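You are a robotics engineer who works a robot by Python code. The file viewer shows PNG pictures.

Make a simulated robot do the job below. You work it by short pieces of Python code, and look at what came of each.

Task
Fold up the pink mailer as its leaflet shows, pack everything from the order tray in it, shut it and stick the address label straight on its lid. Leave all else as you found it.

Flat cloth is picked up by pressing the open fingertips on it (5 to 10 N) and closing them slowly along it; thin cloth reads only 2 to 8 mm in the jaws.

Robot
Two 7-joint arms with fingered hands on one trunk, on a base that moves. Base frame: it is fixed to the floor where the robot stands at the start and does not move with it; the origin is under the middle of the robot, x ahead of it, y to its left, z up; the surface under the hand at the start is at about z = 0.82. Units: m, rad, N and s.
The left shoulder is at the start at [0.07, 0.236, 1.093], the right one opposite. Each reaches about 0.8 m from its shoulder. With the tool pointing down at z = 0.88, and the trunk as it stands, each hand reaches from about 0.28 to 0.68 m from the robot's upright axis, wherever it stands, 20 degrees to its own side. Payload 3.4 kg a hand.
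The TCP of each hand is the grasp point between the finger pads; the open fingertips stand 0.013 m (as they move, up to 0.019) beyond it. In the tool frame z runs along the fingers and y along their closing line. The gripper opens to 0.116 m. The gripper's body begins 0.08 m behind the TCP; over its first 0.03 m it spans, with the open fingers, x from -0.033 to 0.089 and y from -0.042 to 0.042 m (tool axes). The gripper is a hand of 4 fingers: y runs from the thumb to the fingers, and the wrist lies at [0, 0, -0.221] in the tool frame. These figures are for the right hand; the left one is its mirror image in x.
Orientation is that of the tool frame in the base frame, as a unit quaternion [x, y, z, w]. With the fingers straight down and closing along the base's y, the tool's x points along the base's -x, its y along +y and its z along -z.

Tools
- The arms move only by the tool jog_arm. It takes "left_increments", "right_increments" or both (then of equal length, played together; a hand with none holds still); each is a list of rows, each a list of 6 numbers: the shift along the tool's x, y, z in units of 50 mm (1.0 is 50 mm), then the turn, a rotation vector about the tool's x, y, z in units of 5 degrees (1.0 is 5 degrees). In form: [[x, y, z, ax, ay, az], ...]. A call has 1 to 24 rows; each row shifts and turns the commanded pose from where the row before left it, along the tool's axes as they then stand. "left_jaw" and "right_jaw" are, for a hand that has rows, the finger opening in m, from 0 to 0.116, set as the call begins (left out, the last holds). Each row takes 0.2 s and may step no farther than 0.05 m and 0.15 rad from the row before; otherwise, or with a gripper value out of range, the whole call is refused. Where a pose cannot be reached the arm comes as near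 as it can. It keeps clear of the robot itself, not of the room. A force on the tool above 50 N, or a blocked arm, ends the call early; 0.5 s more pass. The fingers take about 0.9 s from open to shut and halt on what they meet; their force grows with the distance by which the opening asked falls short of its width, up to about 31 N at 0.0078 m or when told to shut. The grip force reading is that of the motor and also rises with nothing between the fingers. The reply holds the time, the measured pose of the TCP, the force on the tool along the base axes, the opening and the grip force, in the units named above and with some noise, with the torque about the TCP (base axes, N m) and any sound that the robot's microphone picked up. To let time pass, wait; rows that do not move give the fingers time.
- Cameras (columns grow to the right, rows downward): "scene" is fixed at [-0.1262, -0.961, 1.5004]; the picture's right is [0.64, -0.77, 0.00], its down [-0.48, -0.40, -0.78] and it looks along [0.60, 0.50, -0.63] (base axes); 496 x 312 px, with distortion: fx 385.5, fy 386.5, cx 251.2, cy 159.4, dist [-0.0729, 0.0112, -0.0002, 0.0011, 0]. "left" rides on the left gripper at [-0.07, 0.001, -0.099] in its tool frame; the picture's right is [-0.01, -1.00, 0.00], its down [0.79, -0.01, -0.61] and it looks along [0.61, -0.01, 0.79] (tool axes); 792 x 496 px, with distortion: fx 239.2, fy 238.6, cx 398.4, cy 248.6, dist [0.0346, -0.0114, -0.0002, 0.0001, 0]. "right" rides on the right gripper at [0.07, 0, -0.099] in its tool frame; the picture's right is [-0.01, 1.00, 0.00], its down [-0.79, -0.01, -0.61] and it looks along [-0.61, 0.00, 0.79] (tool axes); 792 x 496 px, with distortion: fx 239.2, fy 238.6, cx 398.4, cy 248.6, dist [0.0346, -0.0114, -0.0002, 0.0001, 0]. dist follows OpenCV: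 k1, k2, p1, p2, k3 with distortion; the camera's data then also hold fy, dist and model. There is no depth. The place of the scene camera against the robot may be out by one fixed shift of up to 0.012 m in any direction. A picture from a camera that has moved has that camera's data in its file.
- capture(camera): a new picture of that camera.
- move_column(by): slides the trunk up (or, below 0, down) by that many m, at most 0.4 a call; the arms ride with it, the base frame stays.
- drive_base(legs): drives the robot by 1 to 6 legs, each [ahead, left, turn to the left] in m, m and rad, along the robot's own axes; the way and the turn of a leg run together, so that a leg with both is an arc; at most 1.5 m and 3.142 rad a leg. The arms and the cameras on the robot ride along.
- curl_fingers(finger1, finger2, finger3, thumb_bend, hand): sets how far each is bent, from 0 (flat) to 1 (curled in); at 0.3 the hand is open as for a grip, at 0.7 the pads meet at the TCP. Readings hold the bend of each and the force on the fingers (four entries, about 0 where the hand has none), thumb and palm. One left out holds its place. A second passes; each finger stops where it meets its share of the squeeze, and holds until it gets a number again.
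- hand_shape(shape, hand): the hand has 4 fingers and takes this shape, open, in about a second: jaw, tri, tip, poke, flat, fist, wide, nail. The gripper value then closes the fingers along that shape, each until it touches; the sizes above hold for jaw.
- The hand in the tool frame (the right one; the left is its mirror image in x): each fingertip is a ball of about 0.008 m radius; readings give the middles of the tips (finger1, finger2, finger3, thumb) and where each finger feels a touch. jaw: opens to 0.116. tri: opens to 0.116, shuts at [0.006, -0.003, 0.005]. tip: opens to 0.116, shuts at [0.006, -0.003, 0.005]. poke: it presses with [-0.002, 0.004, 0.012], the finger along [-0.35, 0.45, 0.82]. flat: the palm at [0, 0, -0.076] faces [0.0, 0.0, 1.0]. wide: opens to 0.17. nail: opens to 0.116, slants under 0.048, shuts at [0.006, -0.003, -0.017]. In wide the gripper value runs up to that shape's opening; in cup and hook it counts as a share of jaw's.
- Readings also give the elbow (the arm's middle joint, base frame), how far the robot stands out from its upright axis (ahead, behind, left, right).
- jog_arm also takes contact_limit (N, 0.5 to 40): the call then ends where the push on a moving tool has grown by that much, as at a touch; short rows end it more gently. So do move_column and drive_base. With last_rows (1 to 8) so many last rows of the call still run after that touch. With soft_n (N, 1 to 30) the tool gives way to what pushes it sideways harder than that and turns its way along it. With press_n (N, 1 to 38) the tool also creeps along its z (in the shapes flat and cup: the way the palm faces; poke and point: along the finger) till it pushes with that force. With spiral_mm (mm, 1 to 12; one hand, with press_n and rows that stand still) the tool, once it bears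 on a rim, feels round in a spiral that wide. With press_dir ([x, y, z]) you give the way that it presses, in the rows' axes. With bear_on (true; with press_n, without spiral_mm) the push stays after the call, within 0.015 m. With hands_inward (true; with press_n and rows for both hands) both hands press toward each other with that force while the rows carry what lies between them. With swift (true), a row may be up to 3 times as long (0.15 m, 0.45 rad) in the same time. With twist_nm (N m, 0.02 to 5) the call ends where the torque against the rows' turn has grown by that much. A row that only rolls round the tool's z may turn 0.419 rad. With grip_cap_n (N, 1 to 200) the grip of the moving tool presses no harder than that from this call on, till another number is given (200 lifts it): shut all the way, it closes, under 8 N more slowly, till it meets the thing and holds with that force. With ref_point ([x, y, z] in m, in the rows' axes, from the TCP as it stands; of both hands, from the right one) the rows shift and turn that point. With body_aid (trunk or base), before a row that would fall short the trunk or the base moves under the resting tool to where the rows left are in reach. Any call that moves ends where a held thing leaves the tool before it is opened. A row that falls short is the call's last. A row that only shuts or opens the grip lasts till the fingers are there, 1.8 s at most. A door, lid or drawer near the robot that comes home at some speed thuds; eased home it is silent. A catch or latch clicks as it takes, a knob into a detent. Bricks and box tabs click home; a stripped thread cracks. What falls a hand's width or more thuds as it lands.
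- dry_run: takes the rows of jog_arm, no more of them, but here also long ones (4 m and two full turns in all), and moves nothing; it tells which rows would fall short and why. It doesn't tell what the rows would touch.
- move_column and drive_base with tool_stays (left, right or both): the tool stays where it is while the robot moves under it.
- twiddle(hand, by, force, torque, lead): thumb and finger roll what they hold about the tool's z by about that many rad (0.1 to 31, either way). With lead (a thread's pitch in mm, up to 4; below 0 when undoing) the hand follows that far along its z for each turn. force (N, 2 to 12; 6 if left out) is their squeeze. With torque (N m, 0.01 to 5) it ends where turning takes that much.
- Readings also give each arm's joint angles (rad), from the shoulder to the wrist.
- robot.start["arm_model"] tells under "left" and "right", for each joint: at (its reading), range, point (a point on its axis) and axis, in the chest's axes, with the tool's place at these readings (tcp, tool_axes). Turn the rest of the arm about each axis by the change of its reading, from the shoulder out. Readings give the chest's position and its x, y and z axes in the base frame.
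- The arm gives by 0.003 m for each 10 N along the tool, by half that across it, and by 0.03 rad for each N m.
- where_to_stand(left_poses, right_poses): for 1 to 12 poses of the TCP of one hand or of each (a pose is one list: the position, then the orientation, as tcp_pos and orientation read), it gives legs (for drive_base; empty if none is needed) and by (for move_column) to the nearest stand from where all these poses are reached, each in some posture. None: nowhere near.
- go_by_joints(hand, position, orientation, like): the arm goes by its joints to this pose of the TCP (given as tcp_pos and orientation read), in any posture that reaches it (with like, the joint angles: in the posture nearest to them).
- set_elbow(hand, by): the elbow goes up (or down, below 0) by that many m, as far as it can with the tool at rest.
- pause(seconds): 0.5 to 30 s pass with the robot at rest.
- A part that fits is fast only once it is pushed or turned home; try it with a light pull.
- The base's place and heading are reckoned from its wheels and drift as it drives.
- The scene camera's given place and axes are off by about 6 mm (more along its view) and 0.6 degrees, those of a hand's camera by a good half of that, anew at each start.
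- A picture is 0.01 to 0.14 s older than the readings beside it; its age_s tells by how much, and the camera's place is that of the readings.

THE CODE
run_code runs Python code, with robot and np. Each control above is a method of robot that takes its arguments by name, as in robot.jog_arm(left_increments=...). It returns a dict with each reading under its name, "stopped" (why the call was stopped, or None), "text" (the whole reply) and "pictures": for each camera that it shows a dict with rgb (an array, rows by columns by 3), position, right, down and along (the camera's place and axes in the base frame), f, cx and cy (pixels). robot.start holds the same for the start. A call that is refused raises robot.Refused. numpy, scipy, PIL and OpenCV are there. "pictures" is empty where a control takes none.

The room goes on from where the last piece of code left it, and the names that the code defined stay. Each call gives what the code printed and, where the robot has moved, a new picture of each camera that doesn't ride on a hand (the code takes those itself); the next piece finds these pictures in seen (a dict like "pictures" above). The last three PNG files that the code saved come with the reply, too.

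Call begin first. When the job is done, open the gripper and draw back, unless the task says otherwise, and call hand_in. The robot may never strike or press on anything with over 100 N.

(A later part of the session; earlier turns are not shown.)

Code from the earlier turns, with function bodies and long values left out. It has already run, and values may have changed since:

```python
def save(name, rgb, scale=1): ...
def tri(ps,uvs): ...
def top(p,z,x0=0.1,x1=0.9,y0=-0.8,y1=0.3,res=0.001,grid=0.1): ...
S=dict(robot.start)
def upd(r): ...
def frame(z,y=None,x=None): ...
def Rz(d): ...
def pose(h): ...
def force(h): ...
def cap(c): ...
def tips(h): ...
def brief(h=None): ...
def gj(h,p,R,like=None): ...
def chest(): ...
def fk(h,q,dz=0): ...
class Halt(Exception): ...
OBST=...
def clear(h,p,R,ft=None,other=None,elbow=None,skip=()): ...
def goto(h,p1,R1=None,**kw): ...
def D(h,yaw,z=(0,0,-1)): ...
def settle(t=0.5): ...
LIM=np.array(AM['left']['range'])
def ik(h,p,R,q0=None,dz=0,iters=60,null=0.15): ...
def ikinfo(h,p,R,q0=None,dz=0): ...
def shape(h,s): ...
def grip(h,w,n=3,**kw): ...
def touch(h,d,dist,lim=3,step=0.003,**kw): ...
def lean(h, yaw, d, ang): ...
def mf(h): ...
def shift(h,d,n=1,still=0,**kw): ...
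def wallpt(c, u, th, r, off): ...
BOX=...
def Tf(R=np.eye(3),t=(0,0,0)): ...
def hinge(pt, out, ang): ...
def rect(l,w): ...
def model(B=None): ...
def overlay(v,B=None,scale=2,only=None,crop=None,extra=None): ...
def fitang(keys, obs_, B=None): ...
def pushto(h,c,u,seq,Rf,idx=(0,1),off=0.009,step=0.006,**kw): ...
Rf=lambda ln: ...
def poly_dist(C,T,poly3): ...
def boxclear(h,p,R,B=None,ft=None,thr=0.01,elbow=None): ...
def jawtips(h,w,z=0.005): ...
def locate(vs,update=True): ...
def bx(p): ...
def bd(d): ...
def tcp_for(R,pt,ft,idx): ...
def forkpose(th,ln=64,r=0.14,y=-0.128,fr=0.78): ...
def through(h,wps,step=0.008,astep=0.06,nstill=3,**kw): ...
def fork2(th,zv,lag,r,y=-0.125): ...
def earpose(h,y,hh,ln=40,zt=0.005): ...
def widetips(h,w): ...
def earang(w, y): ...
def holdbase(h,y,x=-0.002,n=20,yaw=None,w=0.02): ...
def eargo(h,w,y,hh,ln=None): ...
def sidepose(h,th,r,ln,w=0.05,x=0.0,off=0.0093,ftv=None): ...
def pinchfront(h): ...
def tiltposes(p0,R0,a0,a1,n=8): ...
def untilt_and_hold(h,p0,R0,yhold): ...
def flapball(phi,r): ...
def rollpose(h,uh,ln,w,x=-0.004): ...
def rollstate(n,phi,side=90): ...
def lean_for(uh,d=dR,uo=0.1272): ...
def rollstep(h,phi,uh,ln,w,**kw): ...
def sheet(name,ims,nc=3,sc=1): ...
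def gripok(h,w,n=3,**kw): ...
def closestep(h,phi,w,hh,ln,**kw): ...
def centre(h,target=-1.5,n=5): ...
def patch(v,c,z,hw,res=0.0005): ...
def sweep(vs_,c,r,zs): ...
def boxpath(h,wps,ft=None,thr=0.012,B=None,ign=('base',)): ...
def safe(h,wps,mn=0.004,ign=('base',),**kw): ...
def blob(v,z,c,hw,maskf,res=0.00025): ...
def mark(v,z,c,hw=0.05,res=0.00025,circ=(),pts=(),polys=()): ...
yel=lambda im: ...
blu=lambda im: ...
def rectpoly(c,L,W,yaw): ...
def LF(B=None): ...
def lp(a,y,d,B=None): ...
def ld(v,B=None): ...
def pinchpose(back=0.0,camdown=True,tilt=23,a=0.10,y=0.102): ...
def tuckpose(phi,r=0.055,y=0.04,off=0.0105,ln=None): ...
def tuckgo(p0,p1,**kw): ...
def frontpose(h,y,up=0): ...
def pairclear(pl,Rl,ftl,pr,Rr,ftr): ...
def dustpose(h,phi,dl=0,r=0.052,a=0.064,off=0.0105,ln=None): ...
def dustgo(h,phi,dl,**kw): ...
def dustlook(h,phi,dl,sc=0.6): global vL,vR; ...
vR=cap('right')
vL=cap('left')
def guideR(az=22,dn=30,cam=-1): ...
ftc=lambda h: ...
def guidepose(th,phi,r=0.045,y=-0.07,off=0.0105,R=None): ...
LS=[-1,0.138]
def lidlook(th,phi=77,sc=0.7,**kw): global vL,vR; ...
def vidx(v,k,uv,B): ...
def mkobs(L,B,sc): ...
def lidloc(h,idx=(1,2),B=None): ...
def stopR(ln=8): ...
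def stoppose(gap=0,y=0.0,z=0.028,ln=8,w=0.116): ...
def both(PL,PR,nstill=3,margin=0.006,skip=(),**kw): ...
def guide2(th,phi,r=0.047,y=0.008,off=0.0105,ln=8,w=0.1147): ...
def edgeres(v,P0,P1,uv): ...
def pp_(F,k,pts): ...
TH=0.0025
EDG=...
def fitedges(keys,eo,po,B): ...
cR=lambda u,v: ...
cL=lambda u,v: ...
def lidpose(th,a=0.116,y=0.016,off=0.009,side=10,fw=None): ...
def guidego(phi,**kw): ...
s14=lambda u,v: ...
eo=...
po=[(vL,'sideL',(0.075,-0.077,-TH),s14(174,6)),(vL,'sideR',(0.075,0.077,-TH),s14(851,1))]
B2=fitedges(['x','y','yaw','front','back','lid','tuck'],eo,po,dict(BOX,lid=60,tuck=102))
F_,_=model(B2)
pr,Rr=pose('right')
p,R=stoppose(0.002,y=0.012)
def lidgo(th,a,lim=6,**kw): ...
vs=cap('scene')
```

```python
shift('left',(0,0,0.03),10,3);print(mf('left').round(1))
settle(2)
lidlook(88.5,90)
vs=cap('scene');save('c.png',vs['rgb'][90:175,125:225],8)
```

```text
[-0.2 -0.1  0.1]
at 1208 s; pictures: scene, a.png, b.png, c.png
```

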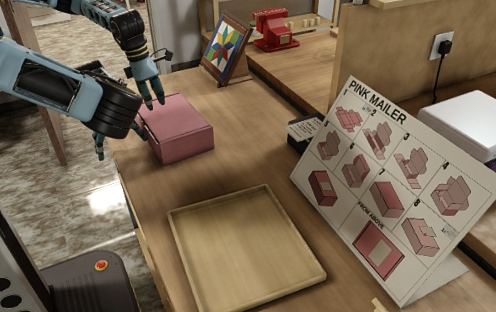

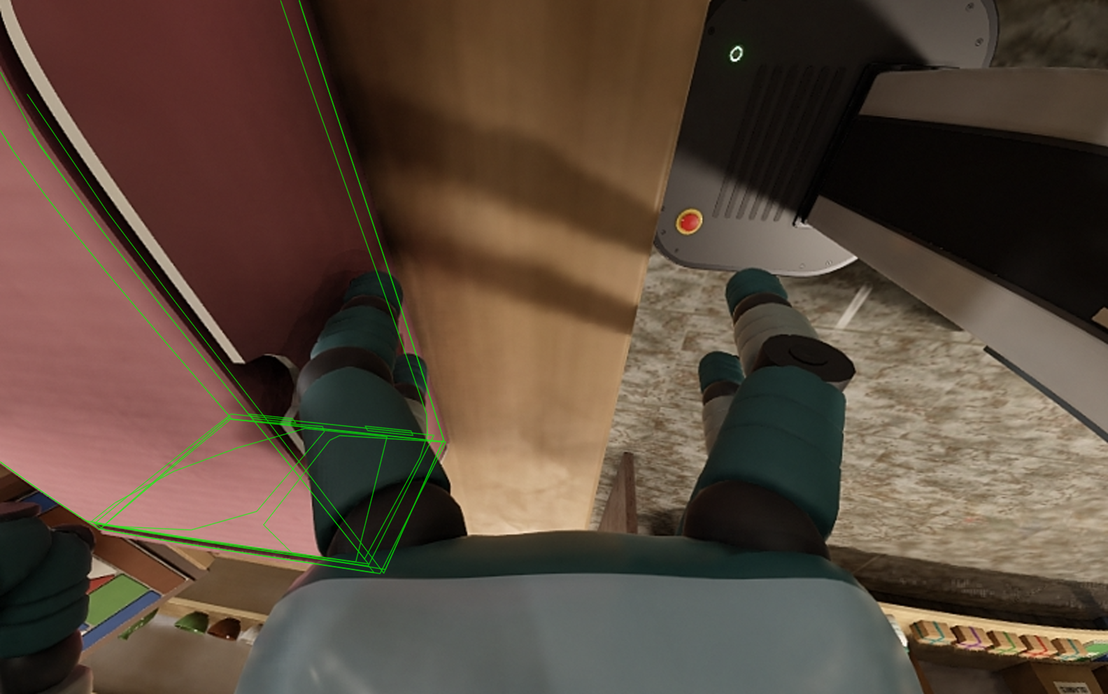

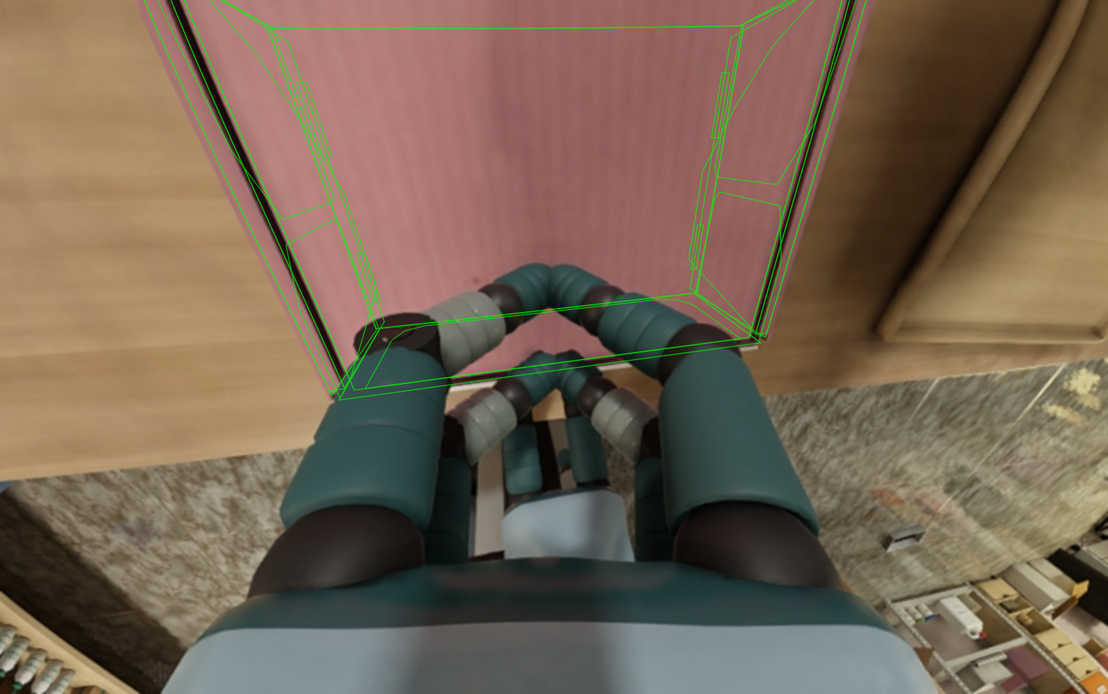

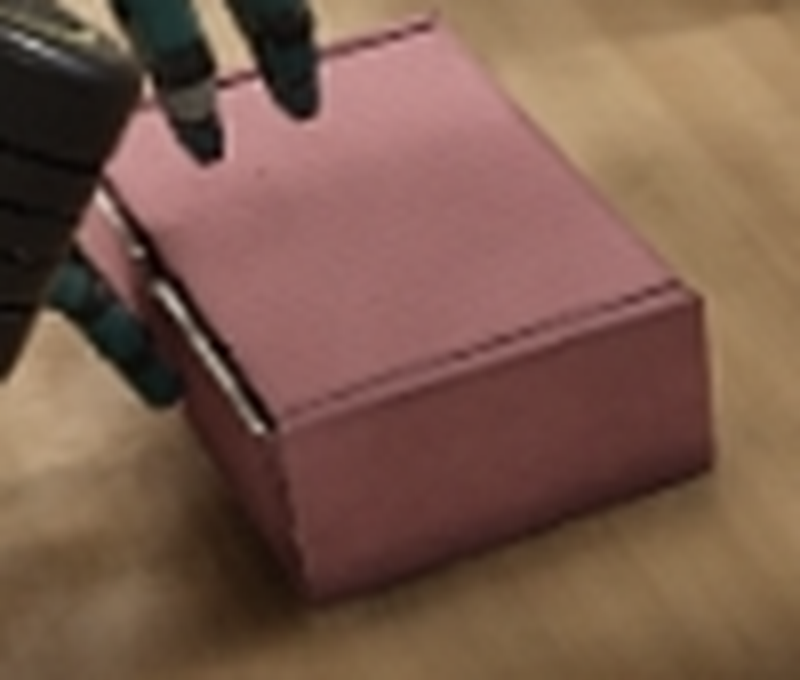

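```python
BOX['lid']=88.4;BOX['tuck']=89
pr,Rr=pose('right')
safe('left',[((0.44,0.05,1.0),pose('left')[1]),((0.42,0.27,1.02),D('left',30))])
safe('right',[(pr+[-0.015,0,0.01],Rr),(pr+[-0.015,0,0.11],Rr),((0.38,-0.10,1.0),D('right',-88)),((0.48,-0.2,1.03),D('right',-88))],mn=0.001)
r=robot.move_column(by=-0.10);upd(r);brief()
vs=cap('scene');save('c.png',vs['rgb'][80:190,250:380],7)
R=lean('right',-180,[1,0],35)
ikinfo('right',np.array([0.62,-0.24,0.97]),R)
R=lean('right',0,[1,0],55)
ikinfo('right',np.array([0.66,-0.24,0.95]),R)
```

```text
box clearance {'front': (0.0096, 'tip', [0.311, 0.006, 0.851]), 'tuck': (0.0114, 'tip', [0.311, 0.006, 0.851])}
left p [0.421  0.2688 0.9222] z [ 0.01  0.   -1.  ] y [-0.5   0.87 -0.  ] F [ 0.1 -0.4  1.2] w 0.0001 ff [0.0, 0.0, 0.0, 0.0, 0.0, 0.1] J [ 1.2   1.17 -1.31  2.04 -1.74  1.56 -0.2 ] elb [0.2  0.47 1.15]
right p [ 0.4791 -0.2013  0.9302] z [ 0.  0. -1.] y [-1.   -0.04 -0.  ] F [-0.  -0.4  0.3] w 0.1158 ff [0.0, 0.1, 0.0, 0.1, 0.1, 0.0] J [ 1.26  0.84 -1.3   1.77 -1.77  1.64  0.86] elb [ 0.26 -0.42  1.14]
right err 0.0000 q [ 1.11  0.86 -1.1   1.7  -2.27  1.27  2.36] margin 0.59 j5 elb [ 0.25 -0.43  1.12]
right err 0.0000 q [ 1.45  0.91 -1.77  1.71 -2.67  0.8  -0.21] margin 0.19 j5 elb [ 0.26 -0.43  1.16]
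at 1215 s; pictures: scene, c.png
```

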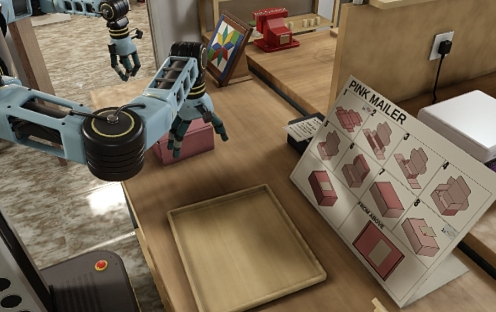

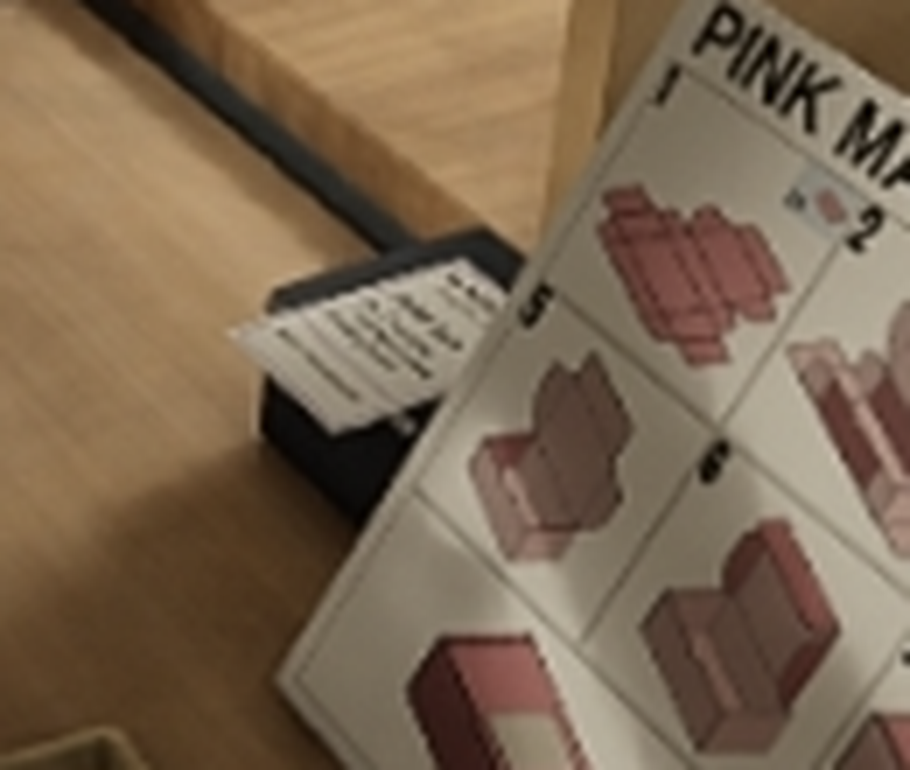

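```python
gripok('right',0.07,3)
shift('left',(0,0,0.06),2)
RL1=lean('right',0,[1,0],65)
safe('right',[((0.5,-0.24,1.0),D('right',-40)),((0.56,-0.24,1.0),lean('right',0,[1,0],25)),((0.69,-0.23,0.98),RL1)])
grip('right',0.07,2);brief('right');va=cap('right')
goto('right',(0.77,-0.225,0.99),lean('right',0,[1,0],72));grip('right',0.07,2);vb=cap('right')
goto('right',(0.73,-0.14,0.955),lean('right',-30,[0.866,-0.5],72));grip('right',0.07,2);vc=cap('right');brief('right')
save('a.png',va['rgb'],1.5);save('b.png',vb['rgb'],1.5);save('c.png',vc['rgb'],1.5)
```

```text
right p [ 0.6924 -0.231   0.9815] z [ 0.9  -0.   -0.43] y [-0.   -1.    0.01] F [-0.2 -0.1  0.3] w 0.0698 ff [0.0, 0.0, 0.0, 0.0, 0.0, 0.0] J [ 1.75  0.79 -2.12  1.67 -2.84  0.75  0.16] elb [ 0.28 -0.41  1.21]
Traceback (most recent call last):
  File "code12", line 69, in goto
    def goto(h,p1,R1=None,**kw): return via(h,[(p1,R1)],**kw)
                                        ~~~^^^^^^^^^^^^^^^^^^
  File "code12", line 68, in via
    return path(h,poses,**kw)
  File "code12", line 58, in path
    if dry: dryrows(a)
            ~~~~~~~^^^
  File "code12", line 51, in dryrows
    if not t.startswith('every row is in reach'): raise Halt('dry: '+t)
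                                                  ^^^^^^^^^^^^^^^^^^^^^
Halt: dry: right hand would fall short: row 1, 2, 3 (row 1: joint 5 at its end (1 is at the shoulder); short by 0.025 m and 0.07 rad; another posture of the arm reaches the last pose; with body_aid the robot looks for a place from which the rows are in reach)
right fingertips at the last pose, as now bent (base frame): [[0.63, -0.528, 1.007], [0.62, -0.524, 0.971], [0.651, -0.444, 0.971], [0.661, -0.448, 1.007]]
at 1224 s; pictures: scene
```

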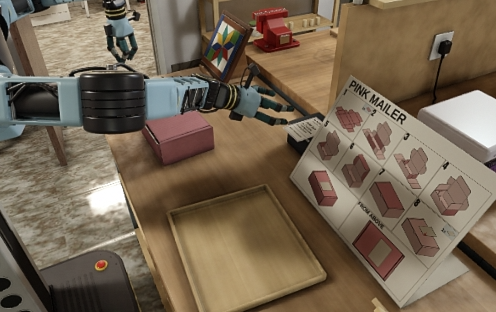

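```python
save('a.png',va['rgb'],1.6)
def postures(h,p,R,n=40,dz=0,seed=0):
    rng=np.random.default_rng(seed);out=[]
    for i in range(n):
        q0=LIM[:,0]+(LIM[:,1]-LIM[:,0])*rng.uniform(0.15,0.85,7)
        q,e=ik(h,np.array(p,float),R,q0,dz)
        if e<1e-3 and not any(np.abs(q-o).max()<0.5 for o in out): out.append(q)
    for q in sorted(out,key=lambda q:-np.minimum(q-LIM[:,0],LIM[:,1]-q).min())[:6]:
        print('  ',q.round(2),'m %.2f'%np.minimum(q-LIM[:,0],LIM[:,1]-q).min(),fk(h,q,dz)[2][3].round(2))
    return out
print(chest()[0])
postures('right',(0.77,-0.225,0.99),lean('right',0,[1,0],72));
```

```text
[0.0023 0.0013 1.1831]
   [ 0.77  0.34 -0.51  1.23  0.04 -0.64  2.14] m 0.74 [ 0.27 -0.31  1.01]
   [ 0.67 -0.04  0.03  1.23 -0.03 -0.64  1.56] m 0.36 [ 0.26 -0.22  0.99]
   [ 1.71  0.52 -2.24  1.23  0.12 -0.56 -2.67] m 0.32 [ 0.32 -0.35  1.2 ]
at 1224 s; pictures: a.png
```

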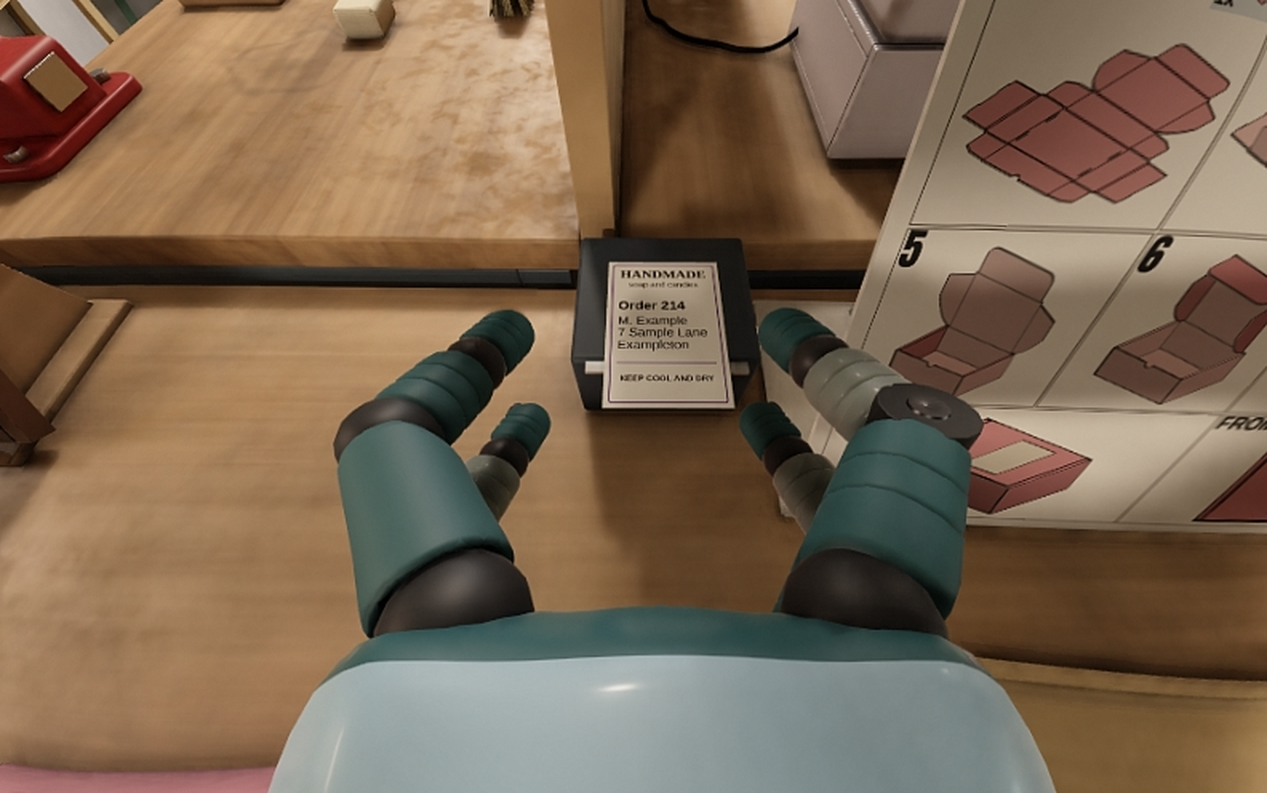

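```python
def labR(tilt,cam=1,az=0):
    # hand along +x (az), tilted down; closing line in the vertical plane; camera on the left (cam=1) or right (-1)
    t=np.deg2rad(tilt);return Rz(az)*frame([np.cos(t),0,-np.sin(t)],x=[0,cam,0])
for dz in (0,-0.08):
  for cam in (1,-1):
    print('dz',dz,'cam',cam,'pick');postures('right',(0.725,-0.245,0.886),labR(20,cam),n=25,dz=dz)
    print('place');postures('right',(0.425,-0.019,0.925),labR(35,cam),n=25,dz=dz)
```

```text
dz 0 cam 1 pick
   [ 0.87  0.66 -1.18  1.27 -0.19 -0.55  1.43] m 1.06 [ 0.26 -0.38  1.04]
   [ 1.21  0.69 -1.73  1.27 -0.2  -0.6   1.87] m 0.83 [ 0.28 -0.39  1.1 ]
   [ 0.44 -0.05  0.1   1.27  0.08 -0.49 -0.17] m 0.35 [ 0.21 -0.22  0.95]
place
   [-0.    0.1  -0.92  2.24  2.48  1.49 -2.38] m 0.28 [ 0.09 -0.24  0.91]
   [-0.14 -0.01 -0.84  2.24 -0.75 -1.39  0.63] m 0.28 [ 0.05 -0.21  0.91]
   [ 1.89  0.07 -2.25  2.24  0.64 -1.52  2.43] m 0.28 [ 0.34 -0.23  1.25]
   [ 1.91  0.05 -2.26  2.24 -2.49  1.51 -0.69] m 0.28 [ 0.34 -0.23  1.26]
   [ 1.04  0.43 -1.66  2.24  0.04 -1.81  1.66] m 0.20 [ 0.29 -0.32  1.05]
dz 0 cam -1 pick
   [ 1.1   0.7  -1.56  1.27 -0.2  -0.59 -1.41] m 1.01 [ 0.27 -0.39  1.08]
   [ 0.66  0.55 -0.8   1.27 -0.15 -0.52 -2.08] m 0.92 [ 0.24 -0.36  1.  ]
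   [ 0.5  -0.28  0.41  1.27  0.15 -0.52  2.52] m 0.12 [ 0.22 -0.17  0.96]
place
   [ 0.05  0.14 -0.94  2.24 -0.63 -1.53 -2.34] m 0.28 [ 0.1  -0.25  0.91]
   [ 1.84  0.11 -2.22  2.24 -2.53  1.56  2.38] m 0.28 [ 0.34 -0.24  1.24]
   [ 1.96  0.01 -2.29  2.24  0.69 -1.46 -0.64] m 0.28 [ 0.33 -0.21  1.27]
   [ 1.31  0.38 -1.86  2.24  0.24 -1.77 -1.24] m 0.23 [ 0.32 -0.31  1.11]
dz -0.08 cam 1 pick
   [ 1.07  0.78 -1.3   1.46  0.07 -0.67  1.32] m 1.05 [ 0.26 -0.41  1.01]
   [ 0.49  0.03  0.01  1.46  0.04 -0.73 -0.02] m 0.43 [ 0.22 -0.24  0.88]
place
   [ 0.11 -0.07 -0.89  2.34  2.47  1.71 -2.59] m 0.18 [ 0.12 -0.19  0.84]
   [ 0.06 -0.1  -0.88  2.34 -0.71 -1.68  0.51] m 0.18 [ 0.11 -0.18  0.84]
   [ 1.8   0.31 -1.91  2.34  0.69 -1.69  2.1 ] m 0.18 [ 0.33 -0.29  1.16]
   [ 2.07  0.2  -2.07  2.34 -2.3   1.51 -0.86] m 0.18 [ 0.32 -0.26  1.22]
   [ 1.3   0.4  -1.58  2.34  0.36 -1.91  1.71] m 0.09 [ 0.32 -0.31  1.03]
   [ 2.86 -0.4  -2.31  2.34 -2.02  0.75 -0.32] m 0.00 [ 0.16 -0.11  1.33]
dz -0.08 cam -1 pick
   [ 1.25  0.8  -1.55  1.46  0.07 -0.66 -1.63] m 1.01 [ 0.27 -0.41  1.04]
   [ 0.81  0.68 -0.89  1.46  0.08 -0.69 -2.15] m 0.86 [ 0.25 -0.39  0.96]
   [ 0.55 -0.3   0.37  1.46  0.01 -0.74  2.67] m 0.10 [ 0.23 -0.16  0.89]
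place
   [ 0.23  0.02 -0.94  2.34 -0.58 -1.79 -2.48] m 0.18 [ 0.15 -0.22  0.84]
   [ 1.81  0.31 -1.91  2.34 -2.45  1.69  2.1 ] m 0.18 [ 0.33 -0.29  1.16]
   [ 2.18  0.13 -2.13  2.34  0.9  -1.42 -0.78] m 0.18 [ 0.3  -0.24  1.25]
at 1224 s; pictures: none, as the robot has not moved
```

```python
goto('right',(0.58,-0.22,1.06),lean('right',0,[1,0],55));grip('right',0.07,2);brief('right')
pT=np.array([0.60,-0.21,1.06]);RT=labR(25,1)
qT=ikinfo('right',pT,RT,q0=[1.2,0.8,-1.4,1.9,0.0,-1.0,1.5])
def simjoint(h,q1,n=16):
    q0=np.array(S[h+'_joint angles']);worst={}
    for f in np.linspace(0,1,n):
        p,R,pts=fk(h,q0+(q1-q0)*f)
        c=clear(h,p,R,elbow=pts[3]);b=boxclear(h,p,R,thr=0.2,elbow=pts[3])
        k=min(c,key=lambda k:c[k][0])
        print('%.2f'%f,p.round(2),k,round(c[k][0],3),min([v[0] for v in b.values()]+[0.2]))
simjoint('right',qT)
```

```text
right p [ 0.5761 -0.2194  1.0582] z [ 0.83  0.   -0.56] y [ 0. -1. -0.] F [-0.8 -0.3 -0.7] w 0.0697 ff [0.0, 0.0, 0.0, 0.0, 0.1, 0.0] J [ 1.95  1.08 -2.    2.17 -2.46  1.04 -0.15] elb [ 0.22 -0.46  1.23]
right err 0.0000 q [ 1.29  1.07 -1.37  2.13  0.36 -1.12  1.31] margin 0.38 j4 elb [ 0.22 -0.46  1.15]
0.00 [ 0.58 -0.22  1.06] leaf1 0.151 0.147
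0.07 [ 0.56 -0.17  1.04] leaf1 0.174 0.1263
0.13 [ 0.53 -0.13  1.03] table 0.181 0.0975
0.20 [ 0.51 -0.09  1.04] table 0.182 0.0899
0.27 [ 0.5  -0.06  1.05] table 0.199 0.108
0.33 [ 0.49 -0.03  1.08] table 0.218 0.1297
0.40 [ 0.49 -0.02  1.11] other 0.217 0.1611
0.47 [ 0.5  -0.01  1.15] other 0.212 0.1779
0.53 [ 0.51 -0.02  1.17] other 0.211 0.1807
0.60 [ 0.54 -0.04  1.19] other 0.231 0.1863
0.67 [ 0.56 -0.06  1.2 ] other 0.257 0.1928
0.73 [ 0.58 -0.09  1.19] leaf2 0.254 0.1984
0.80 [ 0.6  -0.12  1.17] leaf2 0.221 0.2
0.87 [ 0.61 -0.16  1.14] leaf1 0.188 0.1854
0.93 [ 0.61 -0.19  1.1 ] leaf1 0.157 0.1617
1.00 [ 0.6  -0.21  1.06] leaf1 0.154 0.1384
at 1226 s; pictures: scene
```

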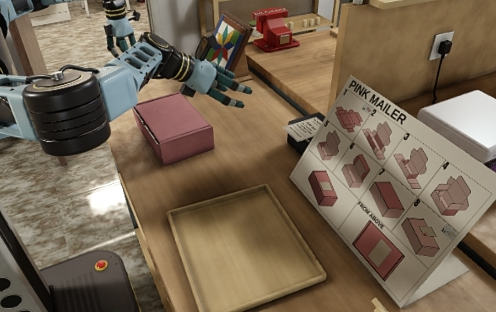

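```python
goto('right',(0.57,-0.17,1.08),lean('right',0,[1,0],50));grip('right',0.07,2)
pT=np.array([0.58,-0.13,1.10]);RT=labR(25,1)
qT=ikinfo('right',pT,RT,q0=[1.4,0.9,-1.4,2.1,0.4,-1.2,1.3])
r=gj('right',pT,RT,like=qT);print(r['text'][:300]);brief('right')
```

```text
right err 0.0000 q [ 1.42  0.83 -1.39  2.15  0.42 -1.39  1.36] margin 0.36 j4 elb [ 0.28 -0.42  1.16]
clock: 1231.1
left_tcp_pos: [0.4911, 0.1009, 0.9807]
left_orientation: [-0.076, 0.997, 0.0, 0.003]
left_ft_force: [0.8, 0.4, 0.1]
left_moment: [-0.02, 0.01, 0.0]
left_grip_width: 0.0001
left_grip_force: 30.9
left_shape: jaw
left_bend: [0.71, 0.72, 0.71, 0.72]
left_finger forces: [0.0, 0.1, 0.1, 0.0,
right p [ 0.5807 -0.1295  1.1008] z [ 0.91  0.   -0.42] y [ 0.42 -0.    0.91] F [-0.   0.4  0.1] w 0.0698 ff [0.0, 0.0, 0.0, 0.0, 0.0, 0.0] J [ 1.37  0.81 -1.32  2.16  0.41 -1.42  1.32] elb [ 0.27 -0.42  1.15]
at 1231 s; pictures: scene
```

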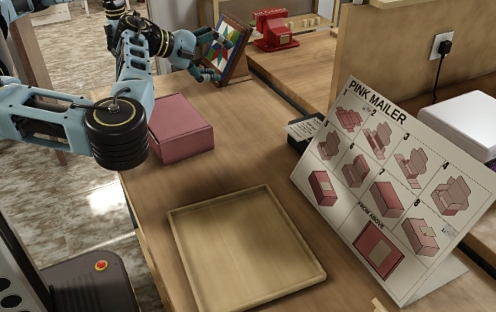

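```python
safe('right',[((0.70,-0.22,1.02),labR(25,1)),((0.75,-0.23,0.99),labR(40,1))]);grip('right',0.07,2);brief('right');vb=cap('right')
safe('right',[((0.72,-0.2,0.96),labR(25,1)),((0.69,-0.17,0.915),labR(18,1))],skip=('holder',));grip('right',0.07,2);brief('right');vc=cap('right')
save('a.png',vb['rgb'],1.6);save('b.png',vc['rgb'],1.6)
```

```text
right p [ 0.7507 -0.2312  0.9903] z [ 0.77 -0.   -0.64] y [0.64 0.   0.77] F [ 0.5  0.1 -0.3] w 0.0698 ff [0.0, 0.1, 0.1, 0.0, 0.1, 0.0] J [ 1.36  0.62 -1.38  1.2   0.81 -0.86  0.79] elb [ 0.31 -0.37  1.14]
right p [ 0.6892 -0.1706  0.9154] z [ 0.95  0.   -0.31] y [0.31 0.   0.95] F [ 0.6 -0.5  0.2] w 0.0698 ff [0.0, 0.0, 0.0, 0.1, 0.0, 0.1] J [ 0.99  0.66 -1.4   1.53 -0.22 -0.85  1.58] elb [ 0.27 -0.38  1.06]
at 1236 s; pictures: scene, a.png, b.png
```

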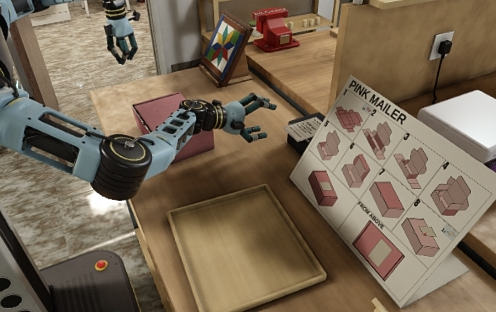

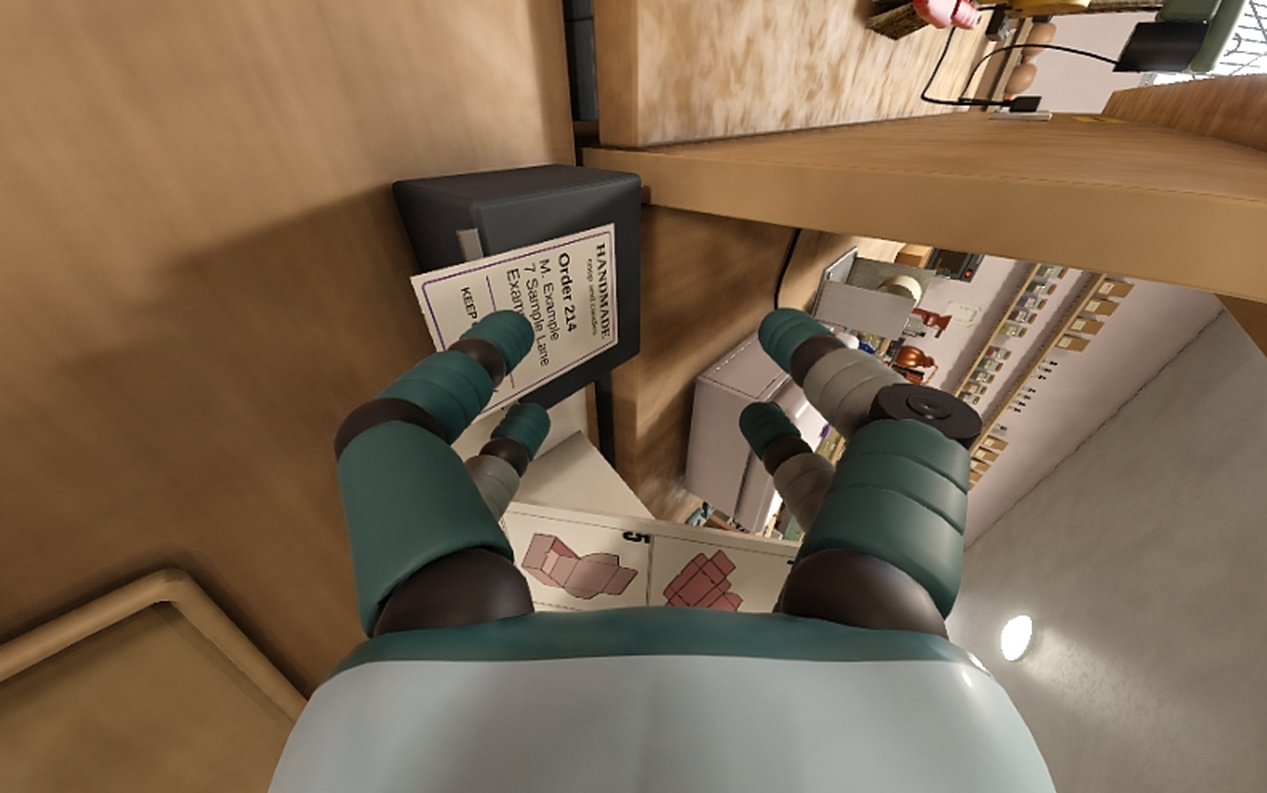

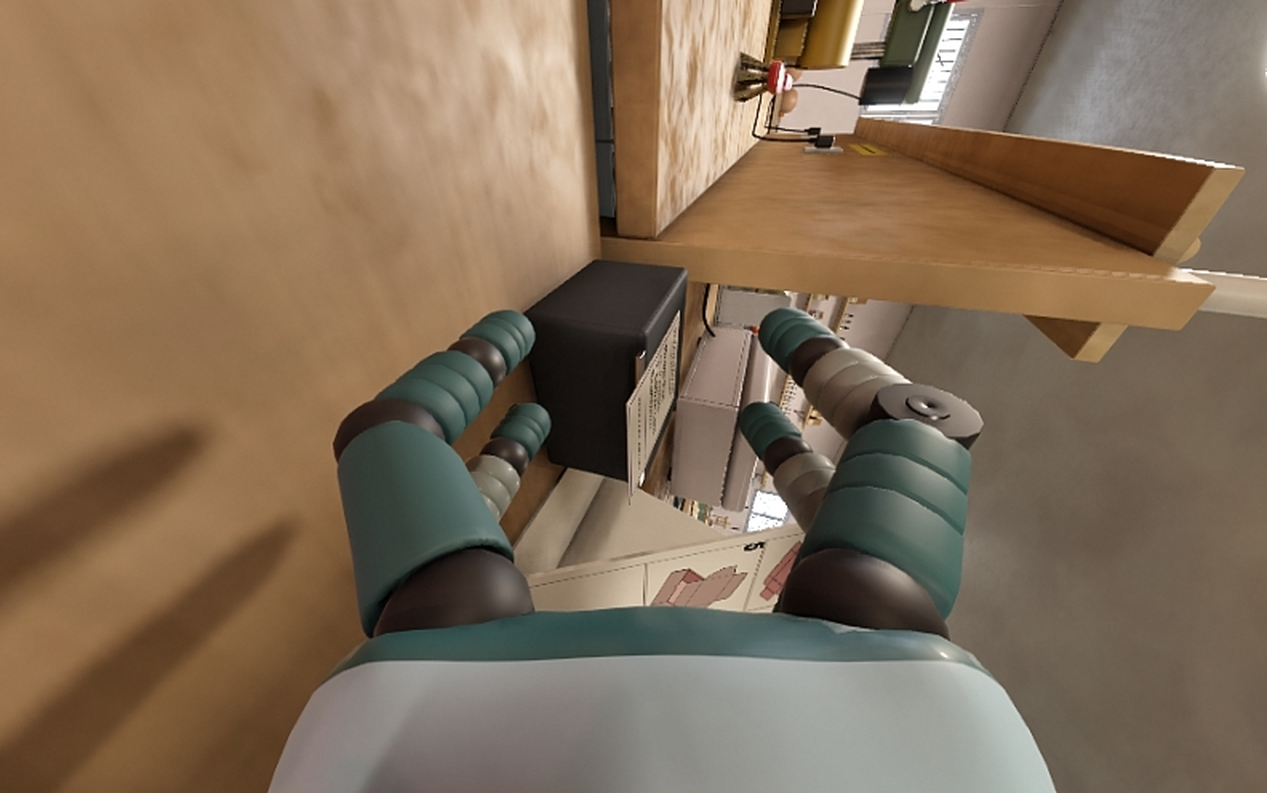

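```python
s16=lambda u,v:(np.array([u,v])+0.5)/1.6-0.5
LC={}
for k,vs_,uv in [('nl',[va,vb,vc],[(602,407),(411,277),(628,404)]),('nr',[va,vc],[(735,409),(631,496)]),('fl',[va,vb,vc],[(608,262),(614,223),(679,311)]),('fr',[va,vb],[(718,262),(617,344)]),
   ('barl_front',[va,vb],[(585,373),(456,230)]),('barl_back',[va,vb],[(586,361),(477,228)]),('holder_fl_top',[va,vb,vc],[(572,362),(471,203),(640,333)])]:
    X,e=tri(vs_,[s16(*u) for u in uv]);LC[k]=X;print(k,X.round(4),np.round(e,4))
print(np.linalg.norm(LC['nl']-LC['nr']),np.linalg.norm(LC['nl']-LC['fl']),np.linalg.norm(LC['fl']-LC['fr']))
z=LC['nl'][2]
sheet('a.png',[top(va,z,0.69,0.89,-0.33,-0.17,0.0003,0)[:660,:530],top(vb,z,0.69,0.89,-0.33,-0.17,0.0003,0)[:660,:530]],2)
save('b.png',vc['rgb'][150:330,320:460],5)
```

```text
nl [ 0.7259 -0.2072  0.8981] [0.0006 0.0005 0.0002]
nr [ 0.7274 -0.2818  0.8964] [0.0034 0.0034]
fl [ 0.8396 -0.2079  0.897 ] [0.0001 0.0006 0.0007]
fr [ 0.8418 -0.2861  0.8941] [0.0002 0.0002]
barl_front [ 0.7513 -0.1957  0.8925] [0. 0.]
barl_back [ 0.7594 -0.1961  0.894 ] [0.0003 0.0003]
holder_fl_top [ 0.7595 -0.1871  0.8934] [0.0007 0.0005 0.0002]
0.07460559878875817 0.11369898094409313 0.0782466942359075
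at 1236 s; pictures: a.png, b.png
```

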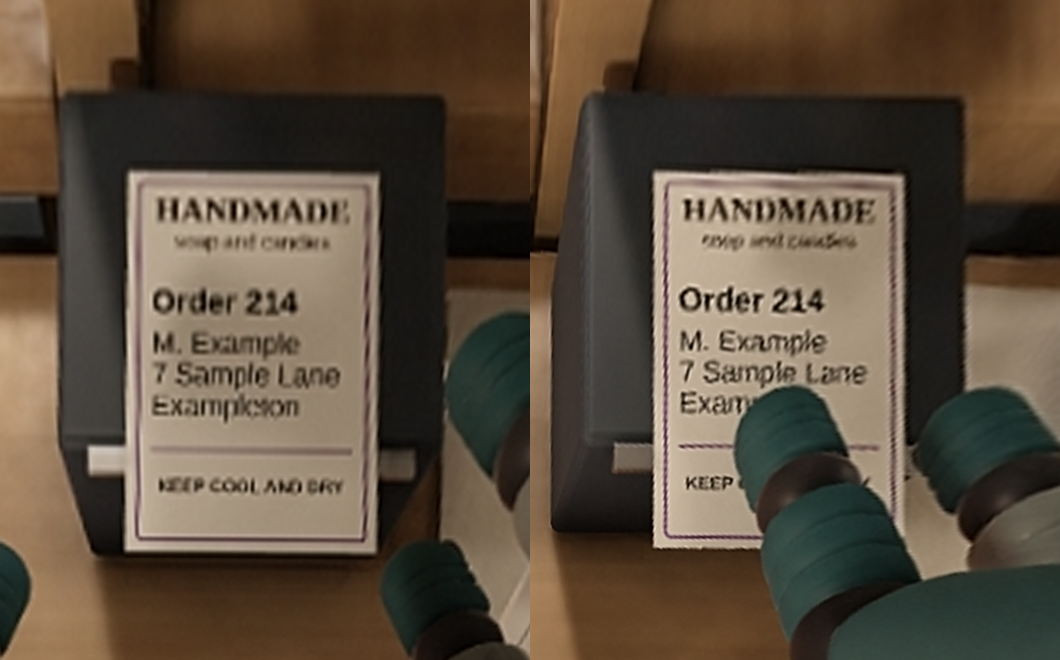

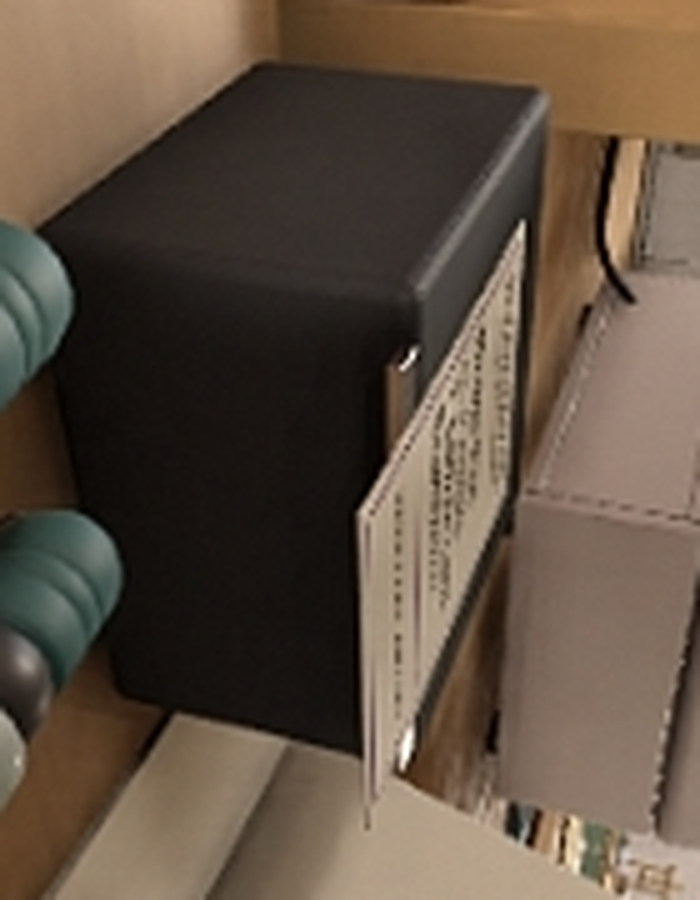

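```python
gripok('right',0.03,4)
OBST['holder']=([0.75,-0.305,0.8],[0.88,-0.185,0.895])
RP=labR(2,1,-0.4);pP=np.array([0.7315,-0.2448,0.8975])
ikinfo('right',pP,RP)
safe('right',[((0.68,-0.22,0.905),labR(10,1)),(pP+[-0.035,0,0.001],RP)],step=0.02)
grip('right',0.03,2);brief('right');v1=cap('right')
goto('right',pP,RP,step=0.005,margin=0.002)
grip('right',0.03,3);brief('right');print(tips('right'))
v=cap('right');save('a.png',v1['rgb'],1.3);save('b.png',v['rgb'],1.6)
```

```text
right err 0.0000 q [ 0.75  0.56 -1.1   1.12 -1.06 -0.56  2.12] margin 0.89 j7 elb [ 0.25 -0.36  1.01]
right p [ 0.6954 -0.2438  0.8972] z [ 1.   -0.   -0.04] y [0.04 0.   1.  ] F [ 0.2 -0.2  0.3] w 0.0299 ff [0.0, 0.0, 0.1, 0.0, 0.0, 0.0] J [ 0.82  0.71 -1.35  1.34 -0.9  -0.74  2.13] elb [ 0.24 -0.39  1.04]
right p [ 0.732  -0.2454  0.8978] z [ 1.   -0.01 -0.03] y [ 0.03 -0.01  1.  ] F [ 0.4 -0.   0. ] w 0.0299 ff [0.0, 0.0, 0.0, 0.0, 0.1, 0.0] J [ 0.87  0.59 -1.33  1.13 -0.96 -0.66  2.2 ] elb [ 0.26 -0.37  1.03]
[[ 0.7382 -0.2267  0.9208]
 [ 0.7379 -0.2647  0.9207]
 [ 0.7363 -0.2639  0.8738]
 [ 0.7354 -0.2269  0.8743]]
at 1243 s; pictures: scene, a.png, b.png
```

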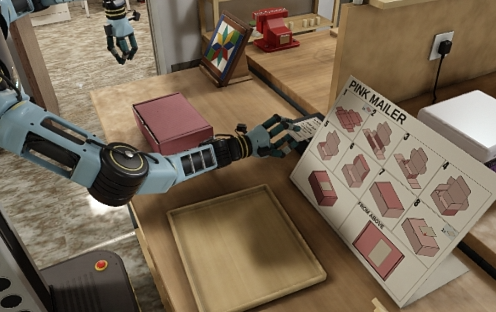

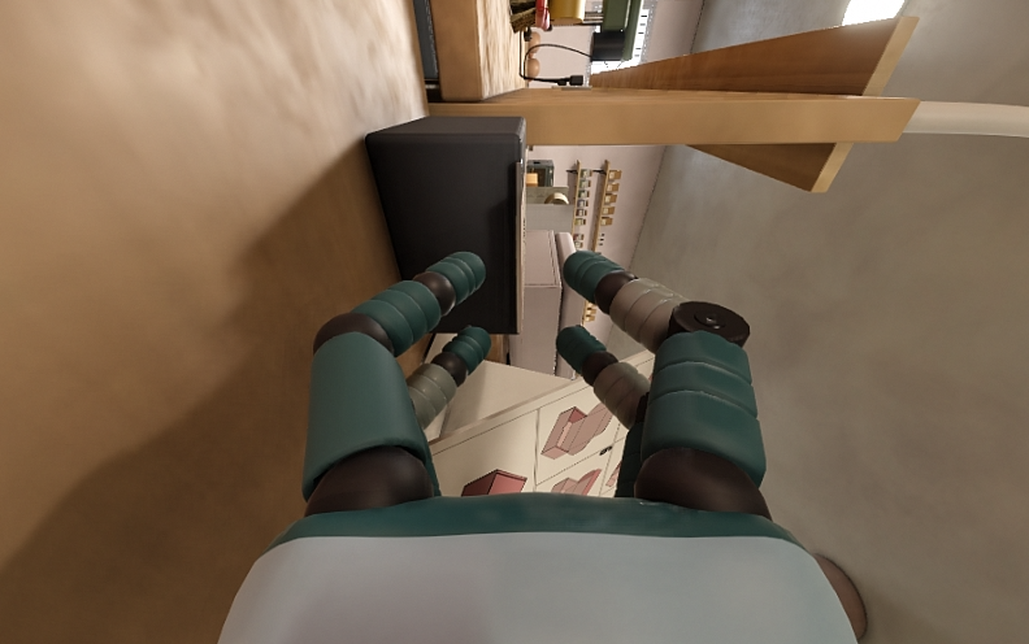

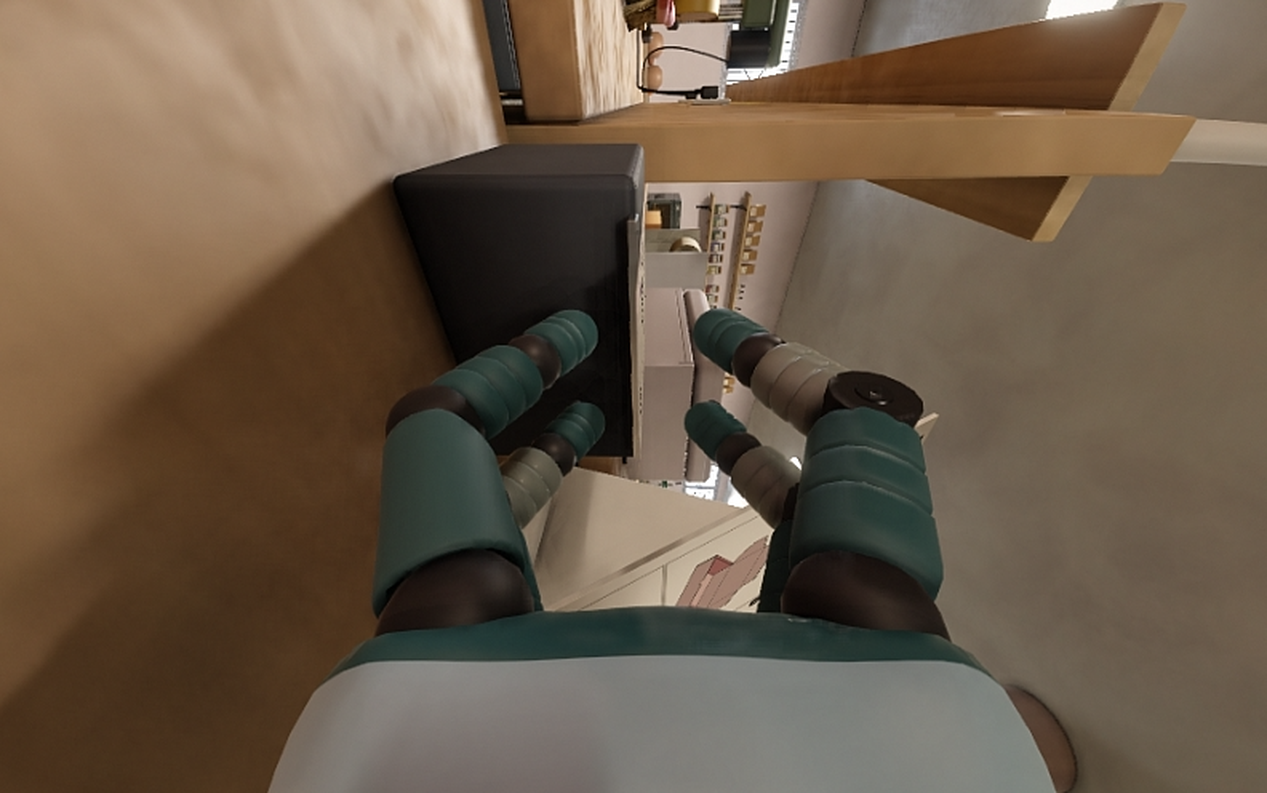

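```python
shift('right',(0.0015,0.0005,-0.0022),2,2)
gripok('right',0.0,8,grip_cap_n=10);brief('right');print(tips('right'));print(mf('right').round(1),S['right_touch'])
v=cap('right');save('b.png',v['rgb'][100:340,280:520],4)
vs=cap('scene');save('c.png',vs['rgb'][90:170,240:350],8)
```

```text
right p [ 0.7348 -0.2438  0.8965] z [ 1.   -0.02 -0.03] y [ 0.03 -0.01  1.  ] F [ 1.5 -0.2  0.4] w 0.0002 ff [8.9, 9.8, 10.1, 0.1, 7.5, 0.0] J [ 0.87  0.58 -1.33  1.1  -0.97 -0.65  2.21] elb [ 0.26 -0.36  1.03]
[[ 0.7404 -0.2251  0.9012]
 [ 0.7399 -0.2634  0.9015]
 [ 0.7399 -0.2624  0.8907]
 [ 0.7382 -0.2255  0.8895]]
[ 0.3 -0.2  0.3] [[0.0188, 0.0001, 0.0045], [-0.0194, -0.001, 0.0049], [-0.0184, -0.0009, 0.0053], [0.0192, -0.0006, 0.0026]]
at 1246 s; pictures: scene, b.png, c.png
```

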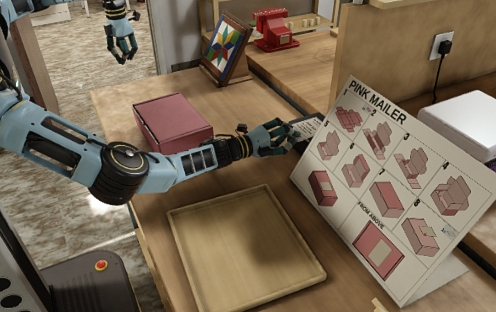

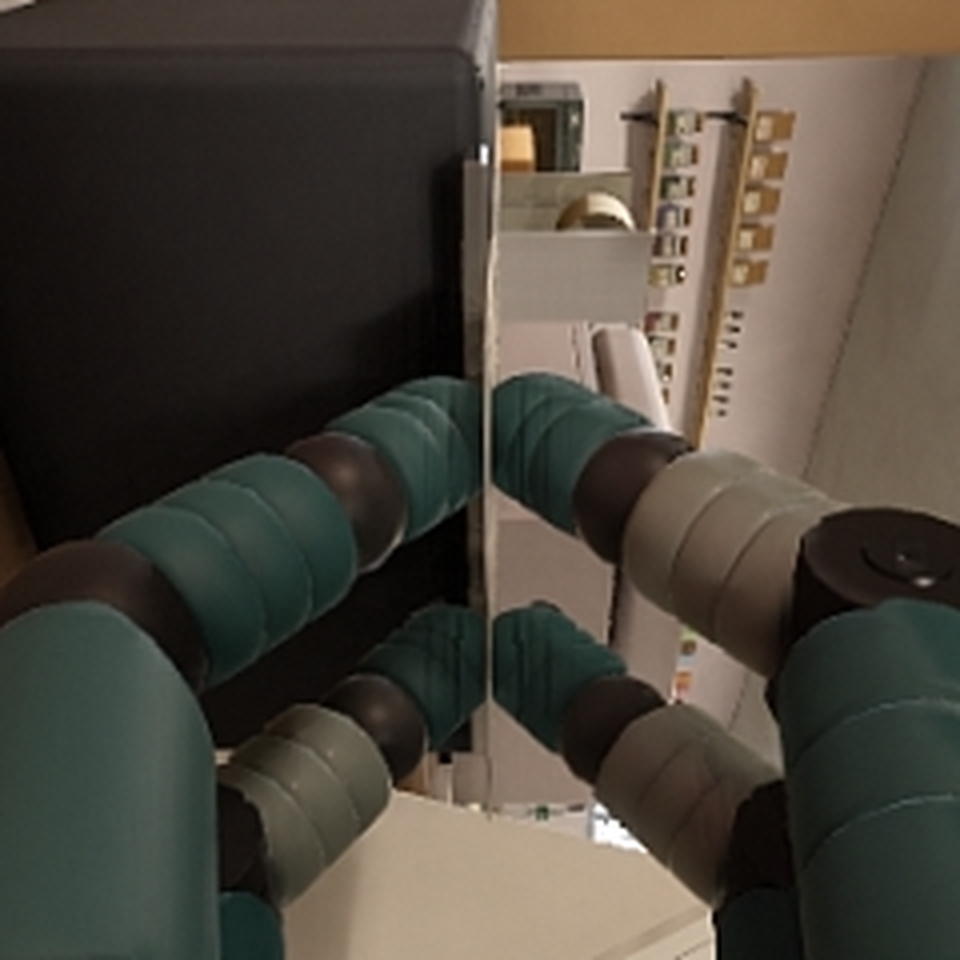

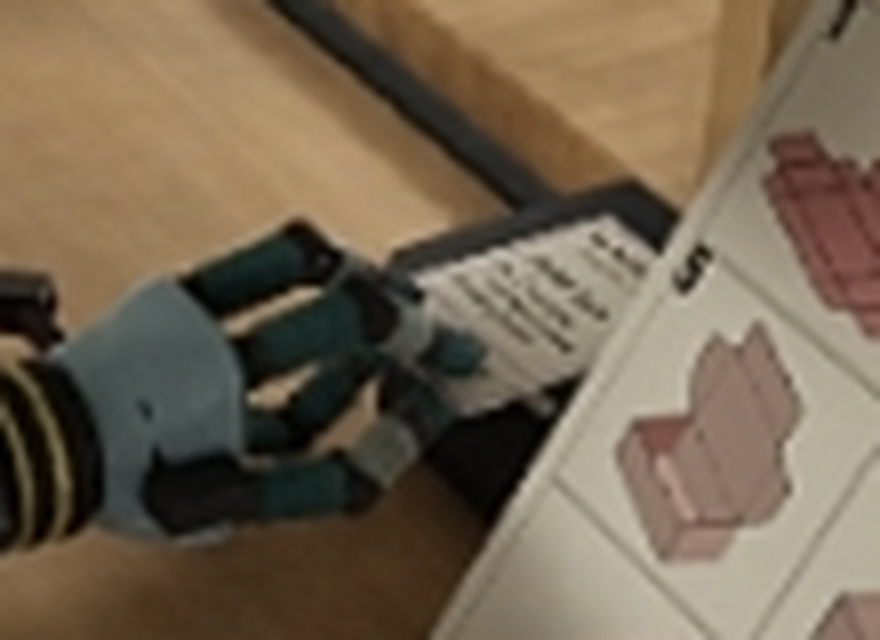

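```python
r=touch('right',(-1,0,0.08),0.012,lim=5,step=0.0015);print(r['stopped'],force('right').round(1));grip('right',0.0,3);print(mf('right').round(1));brief('right')
v=cap('right');save('b.png',v['rgb'][100:340,280:520],3)
vs=cap('scene');save('c.png',vs['rgb'][90:170,240:350],8)
```

```text
>> stopped in row 4 (right hand): the force on the tool changed by as much as was asked; the commanded pose now lies on the row's line, as far along as the tool got
stopped in row 4 (right hand): the force on the tool changed by as much as was asked; the commanded pose now lies on the row's line, as far along as the tool got [ 0.2  0.5 -0.1]
[0.9 0.  0.9]
right p [ 0.7334 -0.2441  0.8958] z [ 1.   -0.01 -0.03] y [ 0.03 -0.01  1.  ] F [2.1 0.7 1.3] w 0.0002 ff [9.4, 9.8, 9.7, 0.1, 7.7, 0.1] J [ 0.87  0.58 -1.32  1.11 -0.97 -0.65  2.21] elb [ 0.26 -0.36  1.03]
at 1248 s; pictures: scene, b.png, c.png
```

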